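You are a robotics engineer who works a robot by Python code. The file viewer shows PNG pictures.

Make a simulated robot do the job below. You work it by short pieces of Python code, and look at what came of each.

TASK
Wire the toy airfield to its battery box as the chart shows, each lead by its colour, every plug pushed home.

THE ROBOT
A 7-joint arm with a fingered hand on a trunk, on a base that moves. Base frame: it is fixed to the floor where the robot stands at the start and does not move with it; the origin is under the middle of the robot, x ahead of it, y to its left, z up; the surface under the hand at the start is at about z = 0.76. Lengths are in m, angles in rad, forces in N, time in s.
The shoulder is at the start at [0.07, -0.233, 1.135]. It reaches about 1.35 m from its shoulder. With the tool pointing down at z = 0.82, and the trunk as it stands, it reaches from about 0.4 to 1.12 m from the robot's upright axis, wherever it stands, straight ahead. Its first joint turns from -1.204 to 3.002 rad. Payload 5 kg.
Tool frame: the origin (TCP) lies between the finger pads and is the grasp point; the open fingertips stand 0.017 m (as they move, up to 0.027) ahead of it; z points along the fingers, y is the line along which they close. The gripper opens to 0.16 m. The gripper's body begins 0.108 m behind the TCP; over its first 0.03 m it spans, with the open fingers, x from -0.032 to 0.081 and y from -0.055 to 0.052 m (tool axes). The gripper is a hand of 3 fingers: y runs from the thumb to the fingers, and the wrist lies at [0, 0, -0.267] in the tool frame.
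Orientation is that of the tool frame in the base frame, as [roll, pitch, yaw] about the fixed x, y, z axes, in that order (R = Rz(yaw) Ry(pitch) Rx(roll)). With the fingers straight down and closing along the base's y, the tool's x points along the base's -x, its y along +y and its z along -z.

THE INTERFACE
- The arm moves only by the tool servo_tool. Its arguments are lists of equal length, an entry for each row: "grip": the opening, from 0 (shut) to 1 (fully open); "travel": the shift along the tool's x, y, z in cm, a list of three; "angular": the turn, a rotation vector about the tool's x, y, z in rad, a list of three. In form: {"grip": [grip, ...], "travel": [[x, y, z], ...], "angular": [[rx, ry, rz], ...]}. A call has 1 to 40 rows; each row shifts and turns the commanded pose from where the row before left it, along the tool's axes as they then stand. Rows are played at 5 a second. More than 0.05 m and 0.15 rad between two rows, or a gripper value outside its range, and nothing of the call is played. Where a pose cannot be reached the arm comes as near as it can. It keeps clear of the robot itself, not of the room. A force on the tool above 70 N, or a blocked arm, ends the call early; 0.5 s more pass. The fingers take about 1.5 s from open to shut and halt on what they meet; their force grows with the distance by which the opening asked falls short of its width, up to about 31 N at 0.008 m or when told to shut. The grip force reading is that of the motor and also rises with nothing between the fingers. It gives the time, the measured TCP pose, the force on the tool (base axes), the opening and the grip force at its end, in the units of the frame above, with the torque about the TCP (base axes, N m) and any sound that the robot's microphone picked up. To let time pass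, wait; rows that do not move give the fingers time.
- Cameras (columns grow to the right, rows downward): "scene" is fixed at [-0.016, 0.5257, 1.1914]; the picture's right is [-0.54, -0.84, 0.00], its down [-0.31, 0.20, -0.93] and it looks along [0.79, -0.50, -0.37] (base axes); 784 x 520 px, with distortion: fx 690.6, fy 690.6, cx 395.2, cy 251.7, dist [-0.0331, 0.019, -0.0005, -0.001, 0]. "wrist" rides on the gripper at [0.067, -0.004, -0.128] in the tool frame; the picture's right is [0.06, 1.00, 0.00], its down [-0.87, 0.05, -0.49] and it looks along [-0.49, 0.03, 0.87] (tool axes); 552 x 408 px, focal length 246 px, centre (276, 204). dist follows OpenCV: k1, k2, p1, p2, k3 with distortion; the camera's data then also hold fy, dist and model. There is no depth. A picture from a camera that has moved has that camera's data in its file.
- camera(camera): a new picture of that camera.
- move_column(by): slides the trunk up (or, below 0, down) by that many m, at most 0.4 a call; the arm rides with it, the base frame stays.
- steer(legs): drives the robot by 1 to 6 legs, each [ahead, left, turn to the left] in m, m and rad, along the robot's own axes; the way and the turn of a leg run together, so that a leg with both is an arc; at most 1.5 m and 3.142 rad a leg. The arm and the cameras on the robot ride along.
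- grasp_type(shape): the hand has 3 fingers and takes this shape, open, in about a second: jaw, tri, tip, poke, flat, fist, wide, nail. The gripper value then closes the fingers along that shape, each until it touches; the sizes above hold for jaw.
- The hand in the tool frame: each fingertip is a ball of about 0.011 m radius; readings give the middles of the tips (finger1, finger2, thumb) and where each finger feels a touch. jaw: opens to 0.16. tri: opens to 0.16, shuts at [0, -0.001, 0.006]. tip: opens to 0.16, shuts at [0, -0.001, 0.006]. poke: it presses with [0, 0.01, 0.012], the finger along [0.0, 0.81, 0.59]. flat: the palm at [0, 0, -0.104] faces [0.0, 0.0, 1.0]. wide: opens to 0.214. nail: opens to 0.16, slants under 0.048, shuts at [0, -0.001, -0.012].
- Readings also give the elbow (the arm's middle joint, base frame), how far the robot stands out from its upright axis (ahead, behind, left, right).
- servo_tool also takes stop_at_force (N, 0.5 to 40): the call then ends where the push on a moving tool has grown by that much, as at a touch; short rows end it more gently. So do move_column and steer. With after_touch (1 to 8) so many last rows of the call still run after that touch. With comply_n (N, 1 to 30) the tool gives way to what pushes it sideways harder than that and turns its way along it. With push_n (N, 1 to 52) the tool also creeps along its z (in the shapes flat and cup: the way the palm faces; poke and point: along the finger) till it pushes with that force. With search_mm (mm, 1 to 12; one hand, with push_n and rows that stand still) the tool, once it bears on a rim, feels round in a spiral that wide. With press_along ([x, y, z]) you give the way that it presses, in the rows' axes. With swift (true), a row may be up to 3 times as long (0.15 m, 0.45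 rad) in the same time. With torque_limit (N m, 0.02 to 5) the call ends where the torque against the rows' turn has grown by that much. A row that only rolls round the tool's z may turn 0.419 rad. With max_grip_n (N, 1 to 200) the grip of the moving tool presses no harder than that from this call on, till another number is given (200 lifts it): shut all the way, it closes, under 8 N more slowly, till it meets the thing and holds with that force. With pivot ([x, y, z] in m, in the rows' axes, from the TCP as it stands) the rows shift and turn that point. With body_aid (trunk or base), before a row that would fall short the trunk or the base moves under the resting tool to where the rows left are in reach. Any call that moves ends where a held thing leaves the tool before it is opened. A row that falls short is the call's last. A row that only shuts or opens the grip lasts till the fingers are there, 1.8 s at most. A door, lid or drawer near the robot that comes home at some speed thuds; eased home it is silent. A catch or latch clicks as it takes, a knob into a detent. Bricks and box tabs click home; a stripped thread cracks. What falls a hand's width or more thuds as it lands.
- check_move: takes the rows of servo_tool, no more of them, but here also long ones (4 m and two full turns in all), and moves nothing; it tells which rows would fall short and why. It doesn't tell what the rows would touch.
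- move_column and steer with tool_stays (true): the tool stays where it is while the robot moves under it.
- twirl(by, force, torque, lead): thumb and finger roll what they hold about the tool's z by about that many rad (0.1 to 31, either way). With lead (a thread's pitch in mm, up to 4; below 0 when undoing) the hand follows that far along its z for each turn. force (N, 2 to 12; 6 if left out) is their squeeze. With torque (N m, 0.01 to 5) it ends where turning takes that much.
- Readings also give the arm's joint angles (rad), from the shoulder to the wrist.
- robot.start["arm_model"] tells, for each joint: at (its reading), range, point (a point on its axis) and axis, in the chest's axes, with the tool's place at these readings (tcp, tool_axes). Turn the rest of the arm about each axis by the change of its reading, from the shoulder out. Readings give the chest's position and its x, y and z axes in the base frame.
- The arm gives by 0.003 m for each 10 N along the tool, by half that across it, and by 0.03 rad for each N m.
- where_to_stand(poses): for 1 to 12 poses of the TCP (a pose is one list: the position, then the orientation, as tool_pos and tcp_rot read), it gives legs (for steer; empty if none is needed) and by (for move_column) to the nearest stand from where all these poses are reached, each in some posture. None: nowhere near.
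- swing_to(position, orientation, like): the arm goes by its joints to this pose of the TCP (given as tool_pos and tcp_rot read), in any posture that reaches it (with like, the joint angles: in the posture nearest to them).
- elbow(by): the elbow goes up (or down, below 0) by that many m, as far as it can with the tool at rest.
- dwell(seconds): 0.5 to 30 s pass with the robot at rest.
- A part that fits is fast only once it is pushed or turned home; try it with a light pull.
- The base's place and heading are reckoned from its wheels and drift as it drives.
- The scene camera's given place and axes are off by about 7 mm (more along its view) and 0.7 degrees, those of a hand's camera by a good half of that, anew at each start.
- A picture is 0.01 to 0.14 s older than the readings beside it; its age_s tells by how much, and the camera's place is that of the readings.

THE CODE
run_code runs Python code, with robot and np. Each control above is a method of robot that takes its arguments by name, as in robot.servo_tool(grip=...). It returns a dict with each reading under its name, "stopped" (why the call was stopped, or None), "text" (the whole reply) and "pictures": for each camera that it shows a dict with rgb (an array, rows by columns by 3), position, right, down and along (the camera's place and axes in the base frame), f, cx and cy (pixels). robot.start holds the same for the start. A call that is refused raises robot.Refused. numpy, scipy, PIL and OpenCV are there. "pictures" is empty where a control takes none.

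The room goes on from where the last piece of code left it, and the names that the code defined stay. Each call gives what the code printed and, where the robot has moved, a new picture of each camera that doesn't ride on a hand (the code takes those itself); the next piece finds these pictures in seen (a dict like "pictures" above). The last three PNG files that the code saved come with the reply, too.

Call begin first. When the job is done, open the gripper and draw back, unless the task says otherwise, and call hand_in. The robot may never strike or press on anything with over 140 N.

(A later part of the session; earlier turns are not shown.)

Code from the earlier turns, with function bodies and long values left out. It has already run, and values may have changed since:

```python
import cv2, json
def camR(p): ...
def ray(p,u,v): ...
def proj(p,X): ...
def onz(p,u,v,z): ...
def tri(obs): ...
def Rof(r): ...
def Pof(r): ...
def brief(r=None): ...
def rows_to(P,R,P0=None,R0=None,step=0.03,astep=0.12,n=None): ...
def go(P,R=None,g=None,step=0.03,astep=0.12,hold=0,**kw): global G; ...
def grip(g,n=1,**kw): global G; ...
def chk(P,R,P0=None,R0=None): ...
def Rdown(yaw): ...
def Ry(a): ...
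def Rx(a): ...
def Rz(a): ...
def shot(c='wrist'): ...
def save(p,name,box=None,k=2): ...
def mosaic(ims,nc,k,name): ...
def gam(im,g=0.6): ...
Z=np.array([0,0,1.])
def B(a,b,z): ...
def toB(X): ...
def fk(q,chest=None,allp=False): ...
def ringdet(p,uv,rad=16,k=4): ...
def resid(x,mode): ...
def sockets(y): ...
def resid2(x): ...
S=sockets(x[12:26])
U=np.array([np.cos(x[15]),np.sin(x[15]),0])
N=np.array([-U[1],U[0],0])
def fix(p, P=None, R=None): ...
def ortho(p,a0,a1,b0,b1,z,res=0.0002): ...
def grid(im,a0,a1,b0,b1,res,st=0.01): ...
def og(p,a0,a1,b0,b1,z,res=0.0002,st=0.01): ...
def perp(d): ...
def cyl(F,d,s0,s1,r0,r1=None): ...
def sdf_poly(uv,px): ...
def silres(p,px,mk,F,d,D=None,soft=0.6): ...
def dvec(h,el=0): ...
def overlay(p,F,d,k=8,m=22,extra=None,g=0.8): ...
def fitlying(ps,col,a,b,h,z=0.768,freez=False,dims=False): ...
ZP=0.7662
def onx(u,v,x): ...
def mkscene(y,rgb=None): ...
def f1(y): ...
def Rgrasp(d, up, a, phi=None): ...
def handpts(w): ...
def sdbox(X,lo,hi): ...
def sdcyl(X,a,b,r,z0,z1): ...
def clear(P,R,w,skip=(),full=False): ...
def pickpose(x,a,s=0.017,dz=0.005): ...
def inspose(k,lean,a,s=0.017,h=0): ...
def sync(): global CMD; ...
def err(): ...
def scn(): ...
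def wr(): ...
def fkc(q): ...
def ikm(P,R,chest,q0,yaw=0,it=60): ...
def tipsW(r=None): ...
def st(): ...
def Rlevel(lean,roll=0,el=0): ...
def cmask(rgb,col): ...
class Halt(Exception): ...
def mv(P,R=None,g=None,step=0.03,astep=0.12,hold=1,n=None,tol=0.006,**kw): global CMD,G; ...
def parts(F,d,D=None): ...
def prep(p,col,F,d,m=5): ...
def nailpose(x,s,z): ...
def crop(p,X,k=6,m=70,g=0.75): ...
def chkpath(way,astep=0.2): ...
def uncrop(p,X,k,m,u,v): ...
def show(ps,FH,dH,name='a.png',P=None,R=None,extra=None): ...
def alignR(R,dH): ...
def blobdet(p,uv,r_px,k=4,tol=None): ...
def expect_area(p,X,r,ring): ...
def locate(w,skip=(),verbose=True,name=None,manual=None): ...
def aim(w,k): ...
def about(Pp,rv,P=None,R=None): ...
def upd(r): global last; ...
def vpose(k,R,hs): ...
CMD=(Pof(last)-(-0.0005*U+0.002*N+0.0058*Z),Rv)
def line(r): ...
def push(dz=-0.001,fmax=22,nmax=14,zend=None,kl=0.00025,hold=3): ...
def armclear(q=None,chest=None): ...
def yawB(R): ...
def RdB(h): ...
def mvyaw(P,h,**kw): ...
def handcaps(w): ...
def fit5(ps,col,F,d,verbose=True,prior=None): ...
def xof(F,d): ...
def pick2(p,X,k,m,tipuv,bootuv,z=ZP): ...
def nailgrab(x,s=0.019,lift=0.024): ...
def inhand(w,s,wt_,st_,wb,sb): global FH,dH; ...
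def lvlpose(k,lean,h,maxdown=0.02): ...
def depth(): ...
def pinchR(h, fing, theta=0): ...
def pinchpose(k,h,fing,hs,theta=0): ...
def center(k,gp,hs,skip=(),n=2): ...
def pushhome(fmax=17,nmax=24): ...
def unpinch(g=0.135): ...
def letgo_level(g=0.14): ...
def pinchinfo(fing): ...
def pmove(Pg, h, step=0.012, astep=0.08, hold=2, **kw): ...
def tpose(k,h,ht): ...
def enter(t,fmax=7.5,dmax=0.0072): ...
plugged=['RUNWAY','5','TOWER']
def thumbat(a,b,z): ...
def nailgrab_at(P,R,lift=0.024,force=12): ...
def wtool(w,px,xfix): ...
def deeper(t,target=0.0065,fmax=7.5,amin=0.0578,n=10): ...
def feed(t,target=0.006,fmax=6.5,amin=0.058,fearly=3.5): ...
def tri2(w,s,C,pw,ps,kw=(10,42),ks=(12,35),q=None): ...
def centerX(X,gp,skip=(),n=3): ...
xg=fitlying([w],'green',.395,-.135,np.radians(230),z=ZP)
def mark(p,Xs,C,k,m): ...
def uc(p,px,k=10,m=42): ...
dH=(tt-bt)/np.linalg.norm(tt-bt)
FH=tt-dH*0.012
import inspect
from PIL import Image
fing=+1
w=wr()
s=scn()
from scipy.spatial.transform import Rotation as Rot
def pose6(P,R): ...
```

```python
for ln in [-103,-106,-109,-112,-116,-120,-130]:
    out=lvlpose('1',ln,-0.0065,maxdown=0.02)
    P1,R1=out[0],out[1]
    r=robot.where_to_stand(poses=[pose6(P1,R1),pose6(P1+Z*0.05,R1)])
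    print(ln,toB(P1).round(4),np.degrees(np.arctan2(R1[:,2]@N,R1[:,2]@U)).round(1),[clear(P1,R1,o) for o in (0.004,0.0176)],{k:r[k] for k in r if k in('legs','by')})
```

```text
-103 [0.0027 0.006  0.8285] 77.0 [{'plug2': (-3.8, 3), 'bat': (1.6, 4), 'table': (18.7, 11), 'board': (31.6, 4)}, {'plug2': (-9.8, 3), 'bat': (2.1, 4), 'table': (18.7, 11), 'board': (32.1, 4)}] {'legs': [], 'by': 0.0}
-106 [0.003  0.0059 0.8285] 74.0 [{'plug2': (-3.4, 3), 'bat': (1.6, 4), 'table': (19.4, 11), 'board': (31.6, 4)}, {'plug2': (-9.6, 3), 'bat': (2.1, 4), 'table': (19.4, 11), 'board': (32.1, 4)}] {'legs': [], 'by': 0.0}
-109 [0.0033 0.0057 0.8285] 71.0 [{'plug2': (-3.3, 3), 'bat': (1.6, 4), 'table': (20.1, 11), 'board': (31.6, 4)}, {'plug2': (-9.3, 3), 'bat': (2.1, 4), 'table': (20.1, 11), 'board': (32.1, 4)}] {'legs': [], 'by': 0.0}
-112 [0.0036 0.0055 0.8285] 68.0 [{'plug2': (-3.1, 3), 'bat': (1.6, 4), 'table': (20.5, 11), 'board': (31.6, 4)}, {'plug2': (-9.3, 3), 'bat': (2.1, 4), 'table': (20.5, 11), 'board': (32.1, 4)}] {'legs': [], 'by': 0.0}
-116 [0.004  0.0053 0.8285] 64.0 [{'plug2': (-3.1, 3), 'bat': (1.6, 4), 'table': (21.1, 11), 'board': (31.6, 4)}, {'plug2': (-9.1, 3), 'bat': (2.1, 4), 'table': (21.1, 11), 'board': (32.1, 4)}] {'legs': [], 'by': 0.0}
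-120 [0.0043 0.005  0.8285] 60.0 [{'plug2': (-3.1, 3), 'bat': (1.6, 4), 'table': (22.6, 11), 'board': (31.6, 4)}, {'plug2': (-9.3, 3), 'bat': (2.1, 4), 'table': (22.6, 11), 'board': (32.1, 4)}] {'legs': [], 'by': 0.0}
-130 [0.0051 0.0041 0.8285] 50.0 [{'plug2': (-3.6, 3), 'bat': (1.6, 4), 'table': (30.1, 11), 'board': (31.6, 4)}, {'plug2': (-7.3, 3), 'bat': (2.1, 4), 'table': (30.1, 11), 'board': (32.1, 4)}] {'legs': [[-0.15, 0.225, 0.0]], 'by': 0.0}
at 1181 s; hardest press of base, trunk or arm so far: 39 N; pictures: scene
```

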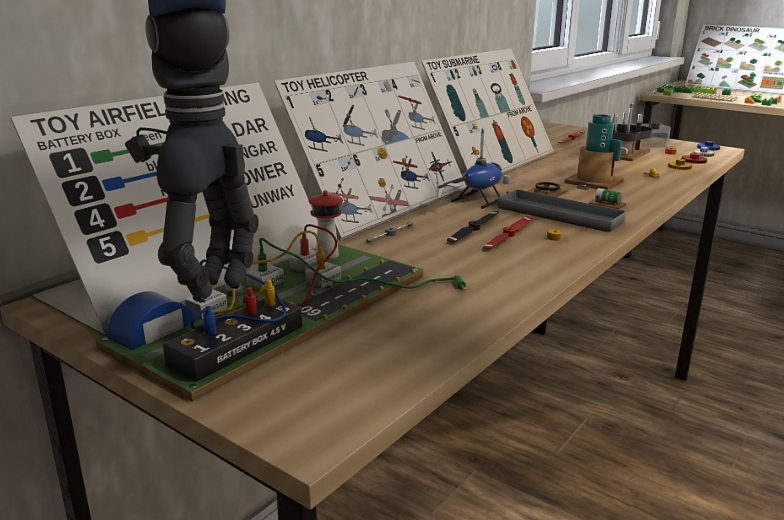

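```python
MODE='nail'
print(FH,dH)
for ln in [-100,-103,-106,-109,-112,-116,-120,-130]:
    out=lvlpose('1',ln,-0.0065,maxdown=0.02)
    P1,R1=out[0],out[1]
    print(ln,toB(P1).round(4),[clear(P1,R1,o) for o in (0.004,0.008,0.0176)])
MODE='tip'
```

```text
[-0.0183 -0.0027 -0.0064] [-0.9957 -0.0771 -0.0522]
-100 [0.0024 0.0061 0.8285] [{'plug2': (0.4, 3), 'bat': (2.4, 4), 'table': (18.7, 11), 'board': (32.4, 4)}, {'plug2': (-0.4, 3), 'bat': (2.6, 4), 'table': (18.7, 11), 'board': (32.6, 4)}, {'plug2': (-2.2, 3), 'bat': (3.0, 4), 'table': (18.7, 11), 'board': (33.0, 4)}]
-103 [0.0027 0.006  0.8285] [{'plug2': (1.7, 3), 'bat': (2.4, 4), 'table': (18.7, 11), 'board': (32.4, 4)}, {'plug2': (1.0, 3), 'bat': (2.6, 4), 'table': (18.7, 11), 'board': (32.6, 4)}, {'plug2': (-0.8, 3), 'bat': (3.0, 4), 'table': (18.7, 11), 'board': (33.0, 4)}]
-106 [0.003  0.0059 0.8285] [{'bat': (2.4, 4), 'plug2': (3.1, 3), 'table': (19.4, 11), 'board': (32.4, 4)}, {'plug2': (2.3, 3), 'bat': (2.6, 4), 'table': (19.4, 11), 'board': (32.6, 4)}, {'plug2': (0.5, 3), 'bat': (3.0, 4), 'table': (19.4, 11), 'board': (33.0, 4)}]
-109 [0.0033 0.0057 0.8285] [{'bat': (2.4, 4), 'plug2': (4.4, 3), 'table': (20.1, 11), 'board': (32.4, 4)}, {'bat': (2.6, 4), 'plug2': (3.6, 3), 'table': (20.1, 11), 'board': (32.6, 4)}, {'plug2': (1.8, 3), 'bat': (3.0, 4), 'table': (20.1, 11), 'board': (33.0, 4)}]
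-112 [0.0036 0.0055 0.8285] [{'bat': (2.4, 4), 'plug2': (5.6, 3), 'table': (20.5, 11), 'board': (32.4, 4)}, {'bat': (2.6, 4), 'plug2': (4.9, 3), 'table': (20.5, 11), 'board': (32.6, 4)}, {'bat': (3.0, 4), 'plug2': (3.0, 3), 'table': (20.5, 11), 'board': (33.0, 4)}]
-116 [0.004  0.0053 0.8285] [{'bat': (2.4, 4), 'plug2': (7.2, 3), 'table': (21.1, 11), 'board': (32.4, 4)}, {'bat': (2.6, 4), 'plug2': (6.4, 3), 'table': (21.1, 11), 'board': (32.6, 4)}, {'bat': (3.0, 4), 'plug2': (4.6, 3), 'table': (21.1, 11), 'board': (33.0, 4)}]
-120 [0.0043 0.005  0.8285] [{'bat': (2.4, 4), 'plug2': (8.5, 3), 'table': (22.6, 11), 'board': (32.4, 4)}, {'bat': (2.6, 4), 'plug2': (7.8, 3), 'table': (22.6, 11), 'board': (32.6, 4)}, {'bat': (3.0, 4), 'plug2': (6.2, 3), 'table': (22.6, 11), 'board': (33.0, 4)}]
-130 [0.0051 0.0041 0.8285] [{'bat': (2.4, 4), 'plug2': (11.6, 3), 'table': (30.1, 11), 'board': (32.4, 4)}, {'bat': (2.6, 4), 'plug2': (11.0, 3), 'table': (30.1, 11), 'board': (32.6, 4)}, {'bat': (3.3, 3), 'plug2': (10.2, 3), 'table': (30.1, 11), 'board': (33.0, 4)}]
at 1181 s; hardest press of base, trunk or arm so far: 39 N; pictures: none, as the robot has not moved
```

```python
mv(B(.04,-.02,.95),step=0.02,hold=1)
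upd(robot.grasp_type(shape='nail')); grip(0.145,2); MODE='nail'
print(xg)
Pg,Rg=nailpose(xg,0.019,0.79)[:2]
print(toB(Pg), np.degrees(np.arctan2(Rg[:,0]@N,Rg[:,0]@U)))
mv(B(.2,-.12,.95),RdB(np.radians(80)),step=0.03,hold=1)
mv(Pg+Z*0.08,Rg,step=0.03,hold=2)
w=wr(); s=scn()
Xg=B(xg[0],xg[1],ZP)
mosaic([crop(w,Xg),crop(s,Xg,12,35)],2,1,'a.png')
Image.fromarray(w['rgb']).resize((1104,816),Image.LANCZOS).save('b.png')
st()
```

```text
[ 0.401  -0.1195  4.01    0.7662  0.024   0.0065  0.009   0.003 ]
[ 0.4133 -0.105   0.79  ] 49.756297522946234
t 1191.1 pos [0.7548, -0.0661, 0.8699] rot [3.137, -0.005, -0.339] F [-0.3, -0.1, 0.5] T [0.0, -0.01, -0.02] open 0.0223 gf 0.0 stop None
   tips [[0.0151, 0.0225, -0.0121], [-0.0145, 0.0214, -0.0118], [0.0007, -0.0228, -0.0139]] q [1.714, 0.405, -2.032, 1.735, -1.155, 0.058, -1.491] {'mean force': [-0.27, -0.14, 0.0], "joints allow a turn about the tool's z of": [4.538, -1.571], 'hardest press of base, trunk or arm so far': '39 N'}
   tipsB [[0.4365, -0.105, 0.8822], [0.4165, -0.1269, 0.8817], [0.3925, -0.0868, 0.8837]]
at 1191 s; hardest press of base, trunk or arm so far: 39 N; pictures: scene, a.png, b.png
```

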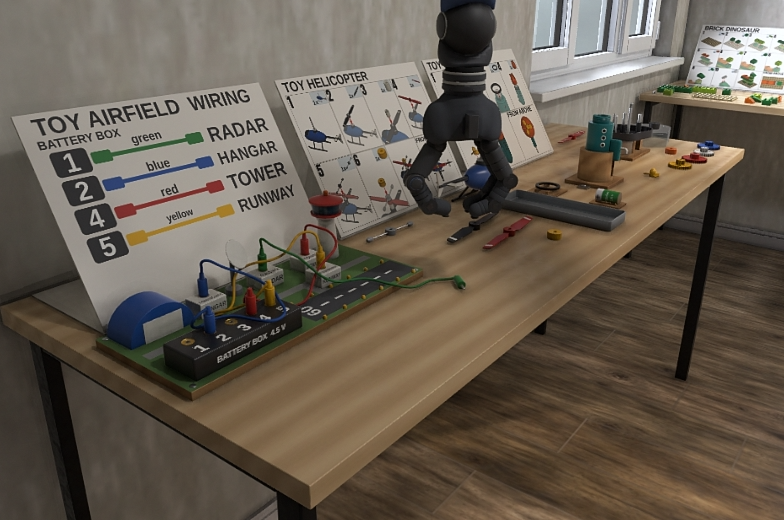

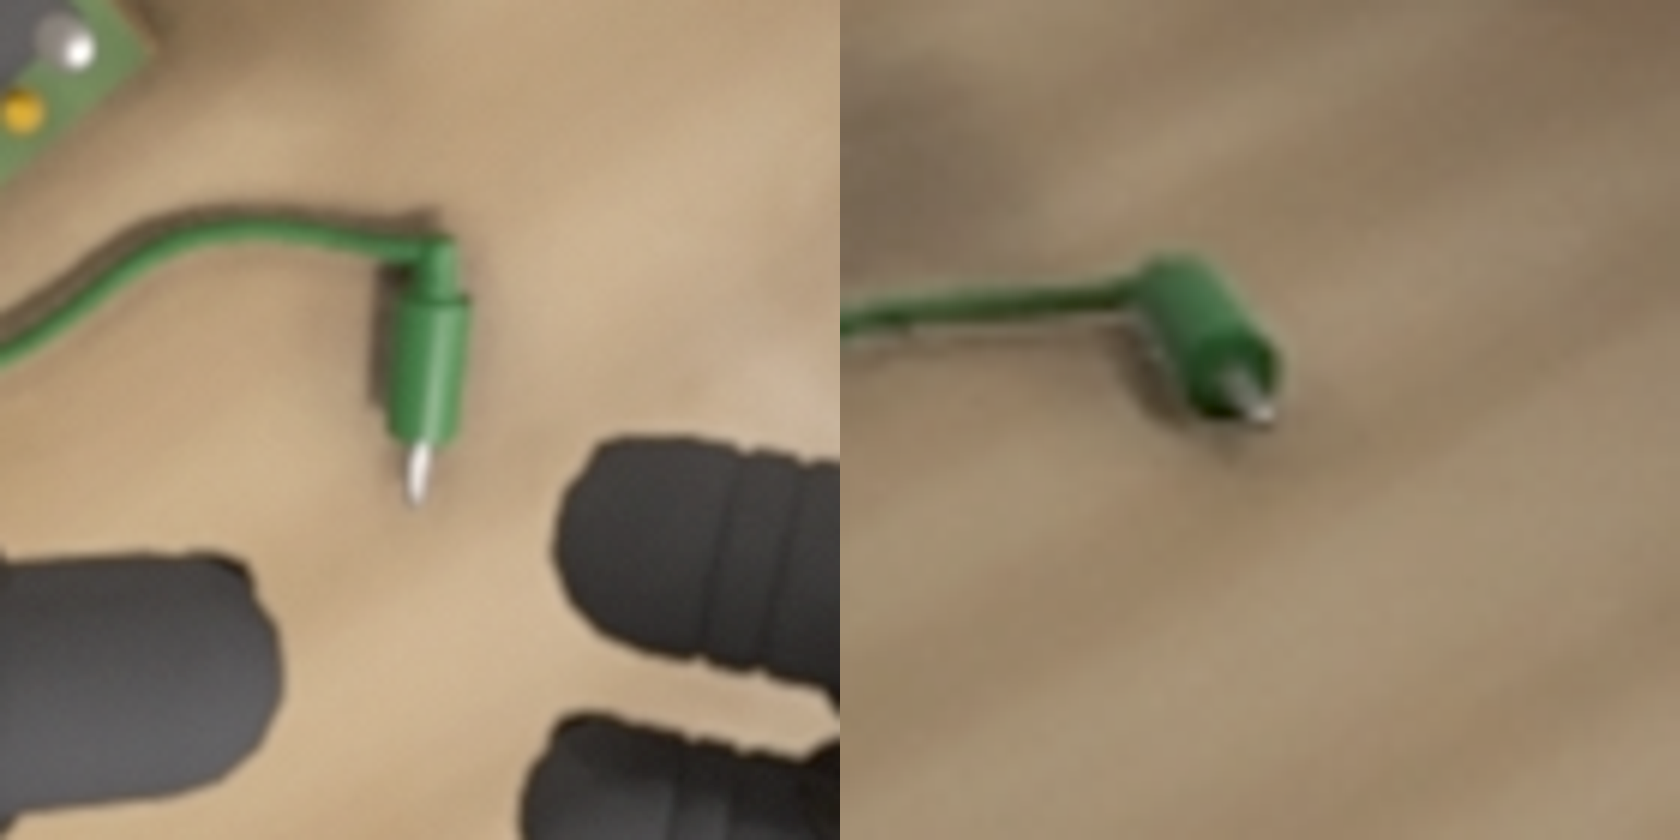

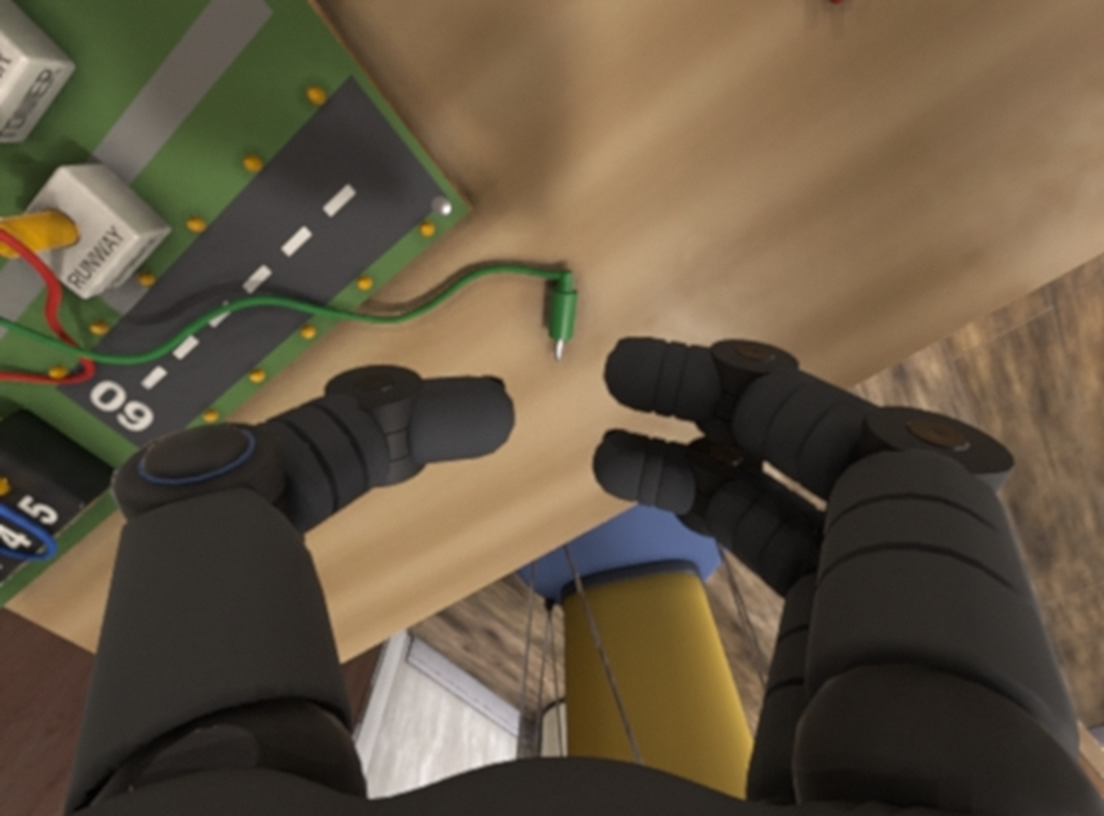

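```python
mv(Pg,Rg,step=0.015,hold=3,stop_at_force=3)
w=wr()
xg2=fitlying([w],'green',xg[0],xg[1],xg[2],z=ZP)
print(xg2)
save(crop(w,Xg),'a.png') if False else mosaic([crop(w,Xg)],1,1,'c.png')
```

```text
[ 0.4001 -0.1207  4.0006  0.7662  0.024   0.0065  0.009   0.003 ]
at 1195 s; hardest press of base, trunk or arm so far: 39 N; pictures: scene, c.png
```

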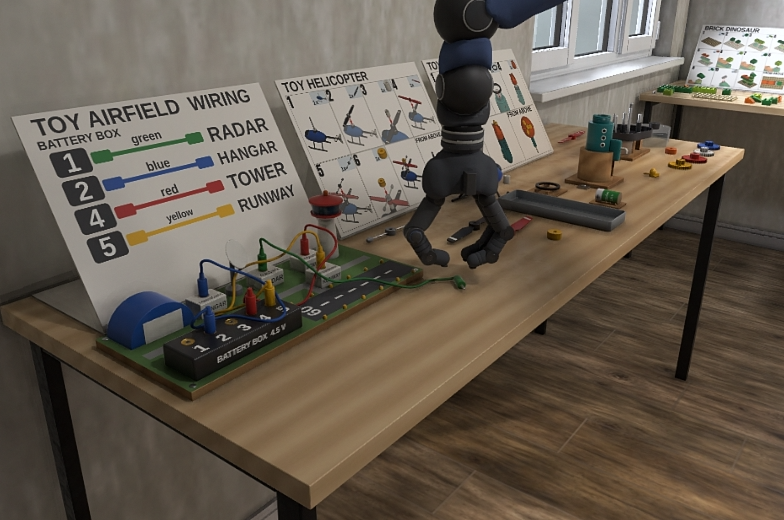

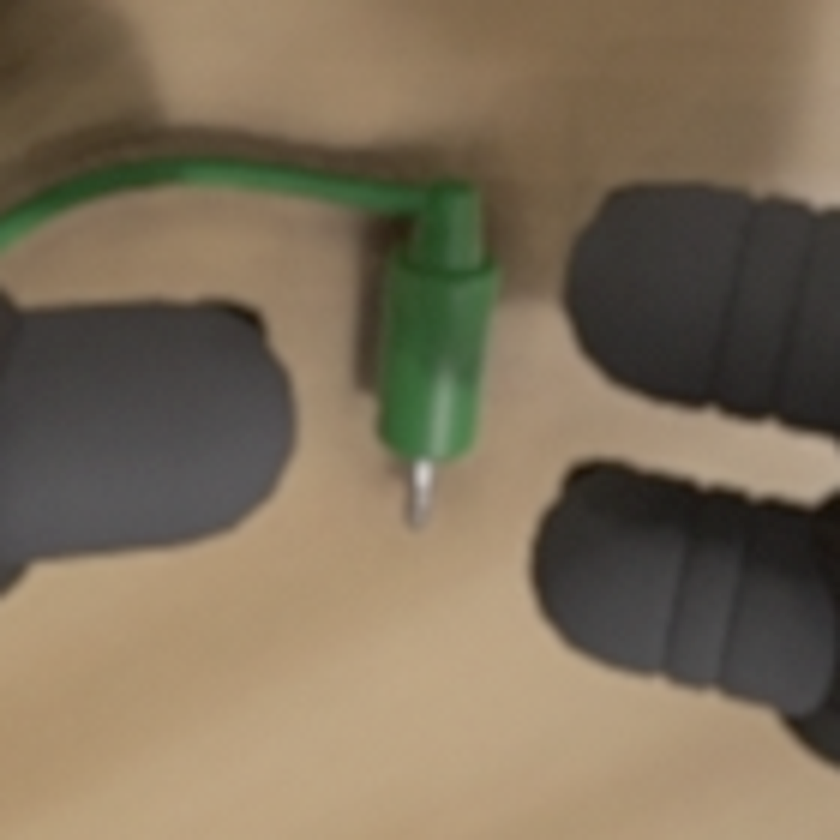

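```python
xg=xg2
nailgrab(xg,s=0.019)
grip(0,1,max_grip_n=10)
w=wr(); s=scn()
mosaic([crop(w,w['tcp']),crop(s,w['tcp'],12,35)],2,1,'a.png')
st()
```

```text
meas-cmd mm (a,b,z) [-0.7  2.5  0. ] rot [-0.0056  0.01   -0.0053]
STOPPED stopped in row 8: the force on the tool changed by as much as was asked; the commanded pos
   pos [ 412.8 -106.   759.5] cmdz 759.5 F [-0.3, -0.5, 0.9] T [0.01, 0.02, 0.0] gf 0.0 op 0.0223 [[0.0106, 0.0171, -0.0013], [-0.0192, 0.0179, -0.0014], None]
   pos [ 412.5 -106.   759. ] cmdz 759.0 F [-0.02, -0.04, 2.73] T [0.0, 0.03, 0.0] gf 5.0 op 0.0072 [[0.0142, 0.0059, -0.0074], [-0.0145, 0.0084, -0.0061], [-0.0006, -0.0087, -0.0091]]
   pos [ 412.4 -104.3  781.6] cmdz 783.0 F [-0.06, 0.08, 0.1] T [-0.01, 0.0, 0.0] gf 5.1 op 0.0075 [[0.0138, 0.0029, -0.009], [-0.0138, 0.0048, -0.0087], [-0.0006, -0.0058, -0.0106]]
t 1202.3 pos [0.7535, -0.0697, 0.7815] rot [3.136, -0.01, -0.345] F [0.0, 0.3, -1.1] T [-0.03, -0.01, 0.01] open 0.0052 gf 12.1 stop None
   tips [[0.0154, 0.0114, -0.0127], [-0.0154, 0.0123, -0.0112], [0.0, -0.0155, -0.014]] q [1.627, 0.382, -2.082, 1.679, -1.084, -0.014, -1.511] {'mean force': [0.03, 0.12, -0.08], 'touch': [[0.0133, 0.0029, -0.0095], [-0.0143, 0.0045, -0.0099], [-0.0014, -0.0061, -0.0105]], "joints allow a turn about the tool's z of": [4.538, -1.571], 'hardest press of base, trunk or arm so far': '39 N'}
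   tipsB [[0.431, -0.1002, 0.7944], [0.4118, -0.1242, 0.7926], [0.4006, -0.0945, 0.7954]]
t 1202.6 pos [0.7535, -0.0697, 0.7815] rot [3.136, -0.01, -0.345] F [0.7, 0.5, -0.5] T [-0.01, 0.0, 0.0] open 0.0047 gf 10.7 stop None
   tips [[0.0154, 0.0114, -0.0127], [-0.0154, 0.0123, -0.0112], [0.0, -0.0155, -0.014]] q [1.627, 0.382, -2.082, 1.679, -1.084, -0.014, -1.511] {'mean force': [-0.23, 0.18, 0.05], 'touch': [[0.0137, 0.0026, -0.0101], [-0.0143, 0.0035, -0.0099], [-0.0004, -0.0055, -0.0107]], "joints allow a turn about the tool's z of": [4.538, -1.571], 'hardest press of base, trunk or arm so far': '39 N'}
   tipsB [[0.431, -0.1002, 0.7944], [0.4118, -0.1242, 0.7926], [0.4006, -0.0945, 0.7954]]
at 1203 s; hardest press of base, trunk or arm so far: 39 N; pictures: scene, a.png
```

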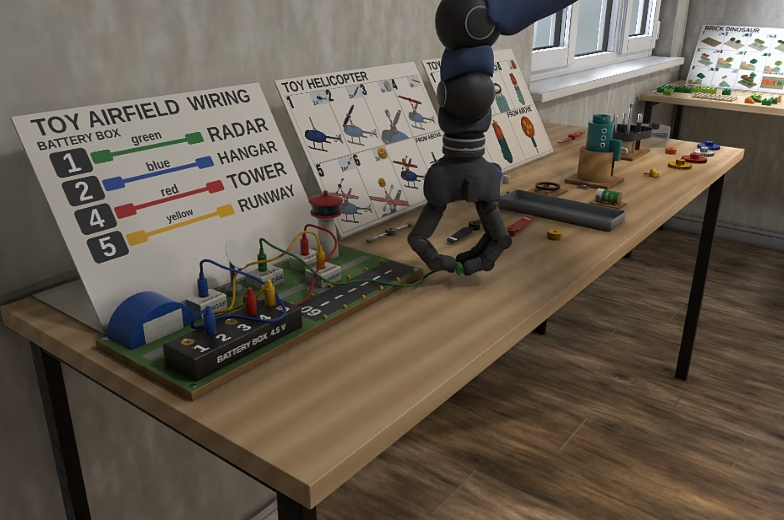

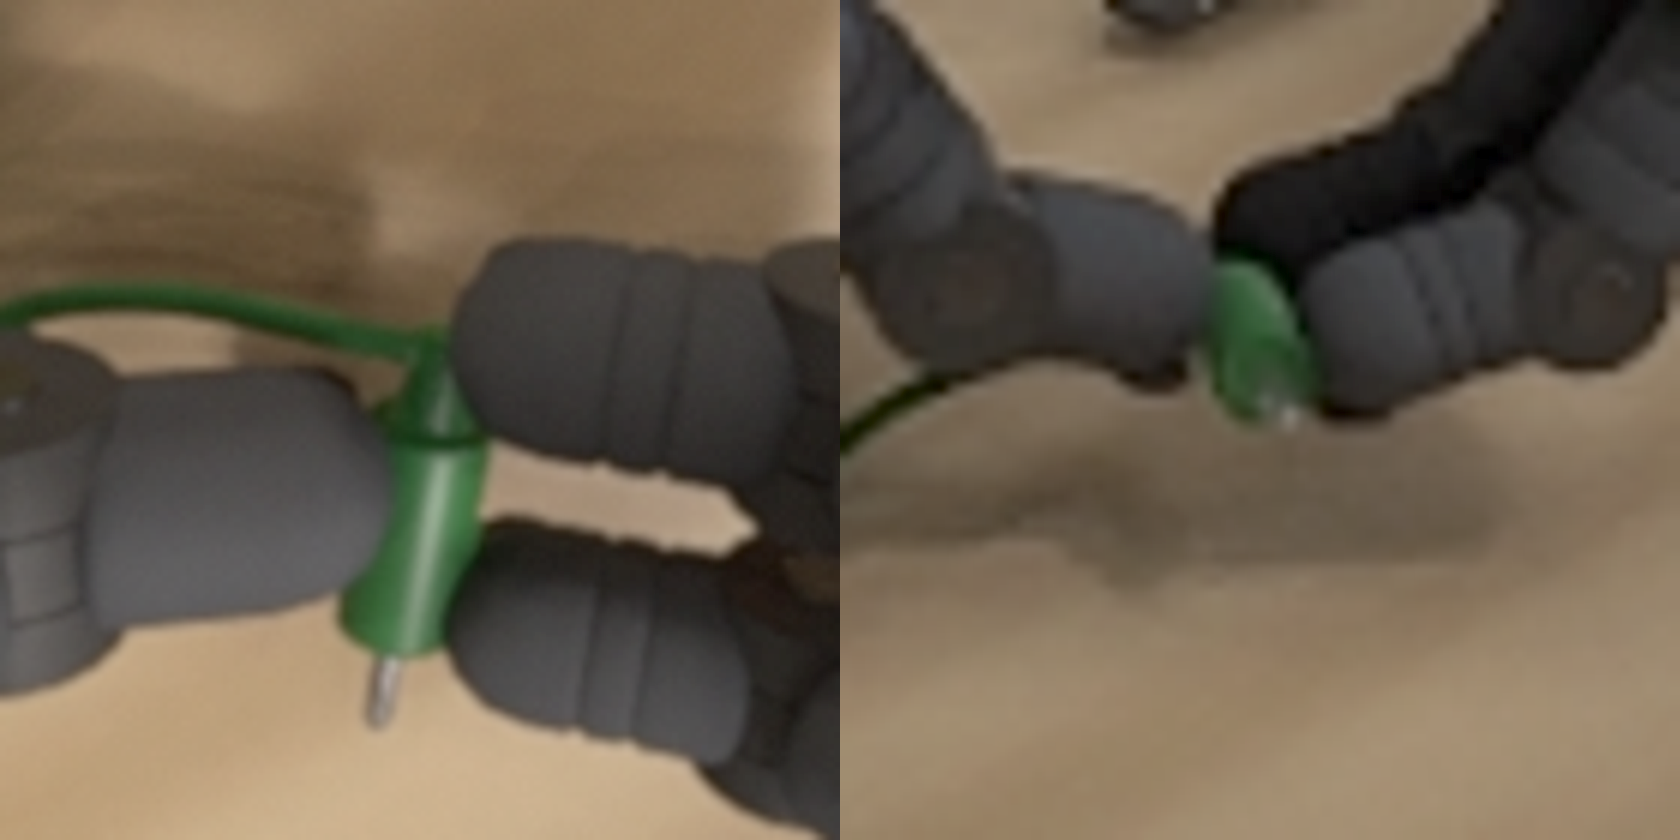

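```python
mv(B(.38,-.09,.85),step=0.015,hold=0 if False else 1)
mv(B(.30,-.08,.94),step=0.02,hold=1)
mv(B(.21,-.07,1.0),step=0.02,hold=1)
mv(CMD[0],RdB(np.radians(-55)),astep=0.1,hold=2)
w=wr(); s=scn()
mosaic([crop(w,w['tcp']),crop(s,w['tcp'],12,35)],2,1,'a.png')
st()
```

```text
t 1212.2 pos [0.7151, 0.1309, 1.0006] rot [3.133, 0.006, -2.164] F [0.1, 0.1, 0.0] T [-0.01, 0.03, -0.03] open 0.0035 gf 10.1 stop None
   tips [[0.0156, 0.0099, -0.0124], [-0.0154, 0.0123, -0.0112], [0.0, -0.0155, -0.014]] q [1.857, 0.122, -1.934, 1.695, -1.204, 0.243, 0.59] {'mean force': [-0.14, 0.13, 0.24], 'touch': [[0.012, 0.0027, -0.0041], [-0.0149, 0.0037, -0.0088], [-0.0027, -0.0056, -0.0077]], "joints allow a turn about the tool's z of": [2.443, -3.84], 'hardest press of base, trunk or arm so far': '39 N'}
   tipsB [[0.2124, -0.0879, 1.013], [0.1925, -0.064, 1.012], [0.2241, -0.0605, 1.0145]]
at 1212 s; hardest press of base, trunk or arm so far: 39 N; pictures: scene, a.png
```

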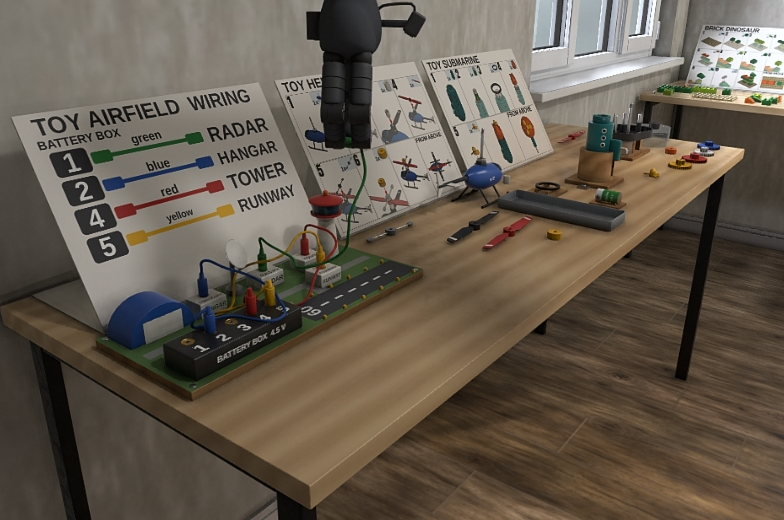

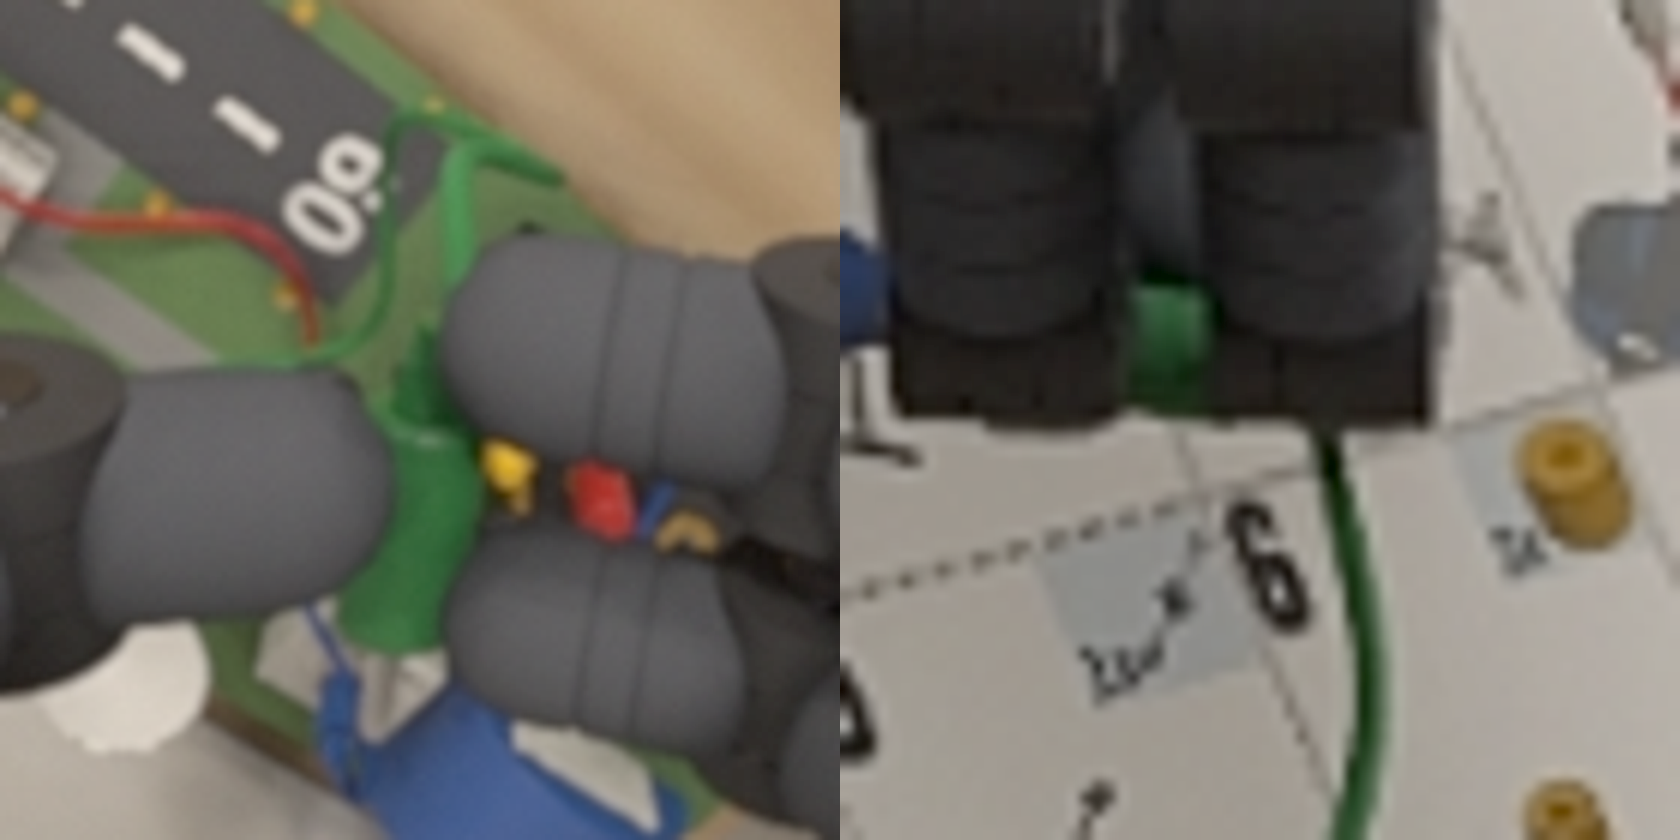

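```python
mv(CMD[0],RdB(-np.pi+0.25),astep=0.1,hold=1)
st()
mv(B(.17,-.09,.98),Rlevel(np.radians(-48)),astep=0.1,hold=3)
w5=wr();s5=scn();mosaic([crop(w5,w5['tcp']),crop(s5,w5['tcp'],12,35)],2,1,'a.png')
st()
```

```text
t 1217.0 pos [0.7136, 0.1305, 1.0014] rot [-3.137, -0.008, 2.183] F [0.0, -0.5, -0.8] T [-0.05, -0.03, -0.02] open 0.0035 gf 10.1 stop None
   tips [[0.0156, 0.0099, -0.0124], [-0.0154, 0.0123, -0.0112], [0.0, -0.0155, -0.014]] q [1.827, 0.129, -1.894, 1.684, -1.253, 0.227, 2.508] {'touch': [[0.0118, 0.0029, -0.0047], [-0.0154, 0.0041, -0.0097], [-0.0034, -0.0061, -0.0064]], "joints allow a turn about the tool's z of": [0.524, -5.76], 'hardest press of base, trunk or arm so far': '39 N'}
   tipsB [[0.1937, -0.0652, 1.0139], [0.2231, -0.0552, 1.0124], [0.2151, -0.0859, 1.0155]]
t 1221.5 pos [0.6824, 0.1604, 0.9798] rot [-1.524, -1.564, -0.524] F [-0.3, 0.5, 0.2] T [-0.01, -0.03, 0.04] open 0.0033 gf 9.8 stop None
   tips [[0.0156, 0.0099, -0.0124], [-0.0154, 0.0123, -0.0112], [0.0, -0.0155, -0.014]] q [0.867, 0.698, -1.559, 2.037, 0.291, -0.14, 2.459] {'mean force': [0.02, 0.09, 0.35], 'touch': [[0.0125, 0.0031, -0.0039], [-0.0146, 0.0046, -0.0091], [-0.0025, -0.0064, -0.0074]], "joints allow a turn about the tool's z of": [0.524, -5.76], 'hardest press of base, trunk or arm so far': '39 N'}
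   tipsB [[0.1879, -0.0922, 0.9953], [0.1887, -0.0898, 0.9643], [0.17, -0.1104, 0.9799]]
at 1222 s; hardest press of base, trunk or arm so far: 39 N; pictures: scene, a.png
```

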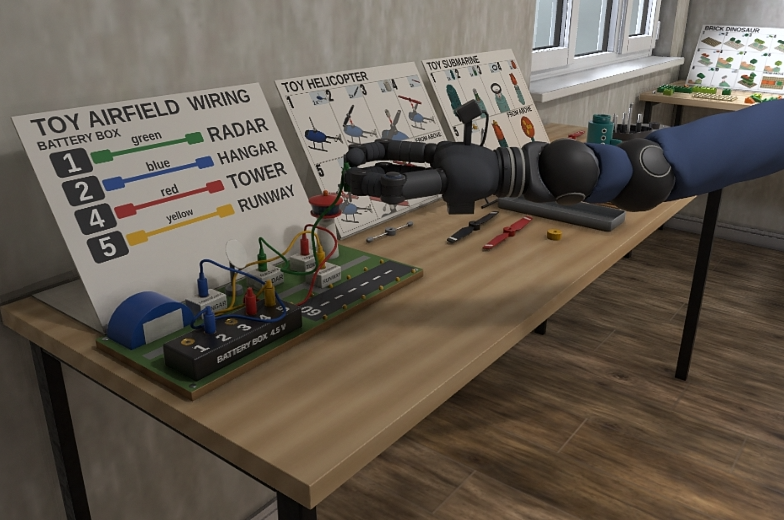

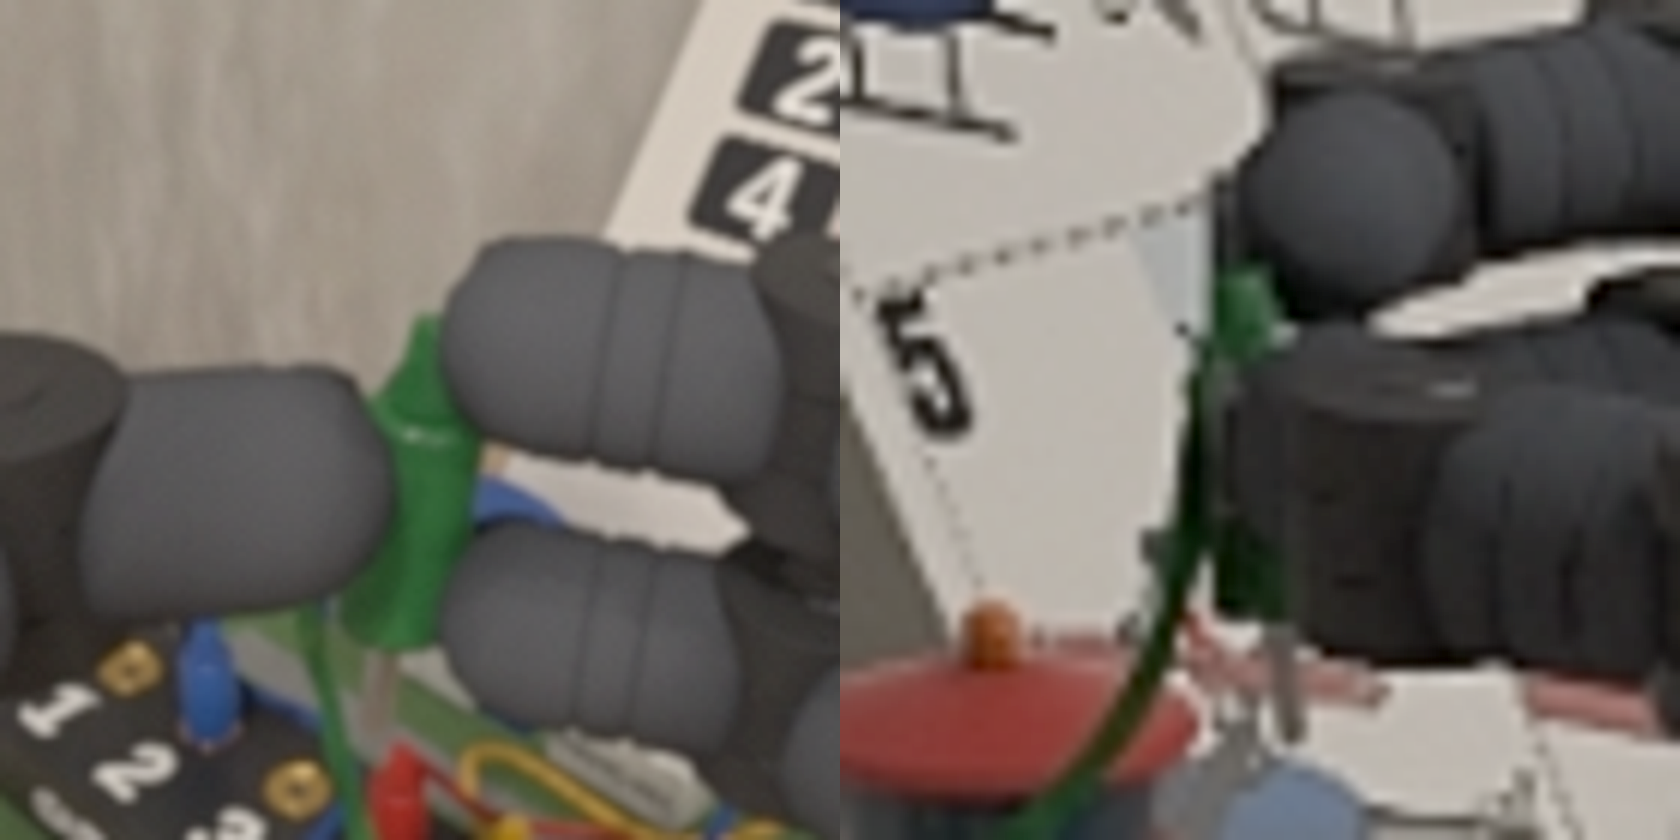

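```python
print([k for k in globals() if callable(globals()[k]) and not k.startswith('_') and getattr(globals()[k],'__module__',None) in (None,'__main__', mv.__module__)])
print(w5.keys())
```

```text
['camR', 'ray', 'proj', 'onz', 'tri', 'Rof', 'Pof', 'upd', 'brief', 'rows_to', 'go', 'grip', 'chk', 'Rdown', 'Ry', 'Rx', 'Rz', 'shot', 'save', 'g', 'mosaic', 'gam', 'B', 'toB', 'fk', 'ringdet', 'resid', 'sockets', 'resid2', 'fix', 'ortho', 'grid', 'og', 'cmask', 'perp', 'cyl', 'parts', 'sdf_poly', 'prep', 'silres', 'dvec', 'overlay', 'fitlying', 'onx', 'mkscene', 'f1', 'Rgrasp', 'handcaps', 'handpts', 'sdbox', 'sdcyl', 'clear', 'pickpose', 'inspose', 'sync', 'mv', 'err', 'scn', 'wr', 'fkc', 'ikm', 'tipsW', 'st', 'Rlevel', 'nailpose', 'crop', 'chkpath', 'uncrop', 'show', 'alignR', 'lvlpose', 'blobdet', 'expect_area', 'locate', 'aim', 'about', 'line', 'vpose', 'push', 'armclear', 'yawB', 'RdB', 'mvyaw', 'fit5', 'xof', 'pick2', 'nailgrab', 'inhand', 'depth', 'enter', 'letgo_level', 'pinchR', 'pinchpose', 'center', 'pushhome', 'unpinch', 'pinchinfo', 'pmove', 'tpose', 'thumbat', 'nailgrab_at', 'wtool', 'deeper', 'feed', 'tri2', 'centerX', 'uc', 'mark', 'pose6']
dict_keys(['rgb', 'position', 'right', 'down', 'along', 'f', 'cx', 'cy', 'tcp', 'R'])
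at 1222 s; hardest press of base, trunk or arm so far: 39 N; pictures: none, as the robot has not moved
```

```python
f1W=w5['tcp']+w5['R']@np.array([0.0156,0.0099,-0.0124])
c0=np.array(proj(s5,w5['tcp'])).ravel(); c1=np.array(proj(s5,f1W)).ravel()
print(c0,c1,(c1-np.round(c0))*12+420,(c1-np.floor(c0))*12+420)
c0=np.array(proj(w5,w5['tcp'])).ravel(); c1=np.array(proj(w5,f1W)).ravel()
print(c0,c1)
r=inhand(w5,s5,(372,738),(453+76,742+42),(438,318),(400+76,268+42))
print(r)
```

```text
[348.1109 175.2704] [358.7754 160.1162] [549.3051 241.3946] [549.3051 241.3946]
[277.9962 198.2146] [298.3829 184.788 ]
[-0.034  -0.004  -0.0097] [0.0005 0.0005] [ 0.0127 -0.0002 -0.0043] [0.001 0.001] 0.04712607694251735
dH [-0.99   -0.0814 -0.1149] FH [-0.0221 -0.0031 -0.0083]
None
at 1222 s; hardest press of base, trunk or arm so far: 39 N; pictures: none, as the robot has not moved
```

```python
def toolpt(w,X): return w['R'].T@(np.asarray(X)-w['tcp'])
def mytri(w,s,pw,ps,off):
    uw=uncrop(w,w['tcp'],6,70,*pw); us=uncrop(s,w['tcp'],12,35,ps[0]+off[0],ps[1]+off[1])
    d1=np.array(ray(w,*uw)); d2=np.array(ray(s,*us))
    d1=d1/np.linalg.norm(d1); d2=d2/np.linalg.norm(d2)
    o1=np.array(w['position']);o2=np.array(s['position'])
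    A=np.c_[d1,-d2]; tt=np.linalg.lstsq(A,o2-o1,rcond=None)[0]
    X1=o1+tt[0]*d1;X2=o2+tt[1]*d2
    return toolpt(w,X1),np.linalg.norm(X1-X2)
for off in [(0,0),(39,38),(76,42)]:
    a_,e1=mytri(w5,s5,(372,738),(453,742),off); b_,e2=mytri(w5,s5,(438,318),(400,268),off)
    print(off,a_.round(4),round(e1,4),b_.round(4),round(e2,4),np.linalg.norm(a_-b_).round(4))
import cv2
im=np.ascontiguousarray(crop(s5,w5['tcp'],12,35)); im2=np.ascontiguousarray(crop(w5,w5['tcp']))
for tp in [[0.0156,0.0099,-0.0124],[-0.0154,0.0123,-0.0112],[0.0,-0.0155,-0.014]]:
    X=w5['tcp']+w5['R']@np.array(tp)
    for p_,k_,m_,I in [(s5,12,35,im),(w5,6,70,im2)]:
        c=np.array(proj(p_,X)).ravel(); u0=np.array(uncrop(p_,w5['tcp'],k_,m_,0,0))
        uv=(c-u0)*k_; rr=0.011*p_['f']/((X-p_['position'])@p_['along'])*k_
        cv2.circle(I,(int(uv[0]),int(uv[1])),int(rr),(255,255,0),2); print(uv.round(0))
mosaic([im2,im],2,1,'a.png')
```

```text
Traceback (most recent call last):
  File "code185", line 11, in <module>
    a_,e1=mytri(w5,s5,(372,738),(453,742),off); b_,e2=mytri(w5,s5,(438,318),(400,268),off)
          ~~~~~^^^^^^^^^^^^^^^^^^^^^^^^^^^^^^^
  File "code185", line 7, in mytri
    A=np.c_[d1,-d2]; tt=np.linalg.lstsq(A,o2-o1,rcond=None)[0]
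                        ~~~~~~~~~~~~~~~^^^^^^^^^^^^^^^^^^^^
numpy.linalg.LinAlgError: Incompatible dimensions
at 1222 s; hardest press of base, trunk or arm so far: 39 N; pictures: none, as the robot has not moved
```

```python
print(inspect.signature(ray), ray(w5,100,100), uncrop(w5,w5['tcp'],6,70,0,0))
def rd(p,u,v):
    r=ray(p,u,v)
    d=np.array(r[1] if (isinstance(r,tuple) and len(r)==2) else r).ravel()
    return d/np.linalg.norm(d)
def mytri(w,s,pw,ps,off):
    uw=uncrop(w,w['tcp'],6,70,*pw); us=uncrop(s,w['tcp'],12,35,ps[0]+off[0],ps[1]+off[1])
    d1=rd(w,*uw); d2=rd(s,*us)
    o1=np.array(w['position']);o2=np.array(s['position'])
    A=np.c_[d1,-d2]; tt=np.linalg.lstsq(A,o2-o1,rcond=None)[0]
    X1=o1+tt[0]*d1;X2=o2+tt[1]*d2
    return toolpt(w,X1),np.linalg.norm(X1-X2)
for off in [(0,0),(39,38),(76,42)]:
    a_,e1=mytri(w5,s5,(372,738),(453,742),off); b_,e2=mytri(w5,s5,(438,318),(400,268),off)
    print(off,a_.round(4),round(e1,4),b_.round(4),round(e2,4),np.linalg.norm(a_-b_).round(4))
import cv2
im=np.ascontiguousarray(crop(s5,w5['tcp'],12,35)); im2=np.ascontiguousarray(crop(w5,w5['tcp']))
for tp in [[0.0156,0.0099,-0.0124],[-0.0154,0.0123,-0.0112],[0.0,-0.0155,-0.014]]:
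    X=w5['tcp']+w5['R']@np.array(tp)
    for p_,k_,m_,I in [(s5,12,35,im),(w5,6,70,im2)]:
        c=np.array(proj(p_,X)).ravel(); u0=np.array(uncrop(p_,w5['tcp'],k_,m_,0,0))
        uv=(c-u0)*k_; rr=0.011*p_['f']/((X-p_['position'])@p_['along'])*k_
        cv2.circle(I,(int(uv[0]),int(uv[1])),int(rr),(255,255,0),2); print(uv.round(0))
mosaic([im2,im],2,1,'a.png')
```

```text
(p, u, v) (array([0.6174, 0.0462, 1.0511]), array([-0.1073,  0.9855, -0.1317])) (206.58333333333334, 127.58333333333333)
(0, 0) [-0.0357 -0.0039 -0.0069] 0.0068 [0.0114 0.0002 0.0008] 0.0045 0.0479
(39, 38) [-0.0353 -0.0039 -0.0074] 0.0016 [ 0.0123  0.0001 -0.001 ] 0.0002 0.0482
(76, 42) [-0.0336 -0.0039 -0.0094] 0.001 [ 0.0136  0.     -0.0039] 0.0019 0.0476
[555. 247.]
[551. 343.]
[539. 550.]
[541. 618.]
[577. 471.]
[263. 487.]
at 1222 s; hardest press of base, trunk or arm so far: 39 N; pictures: a.png
```

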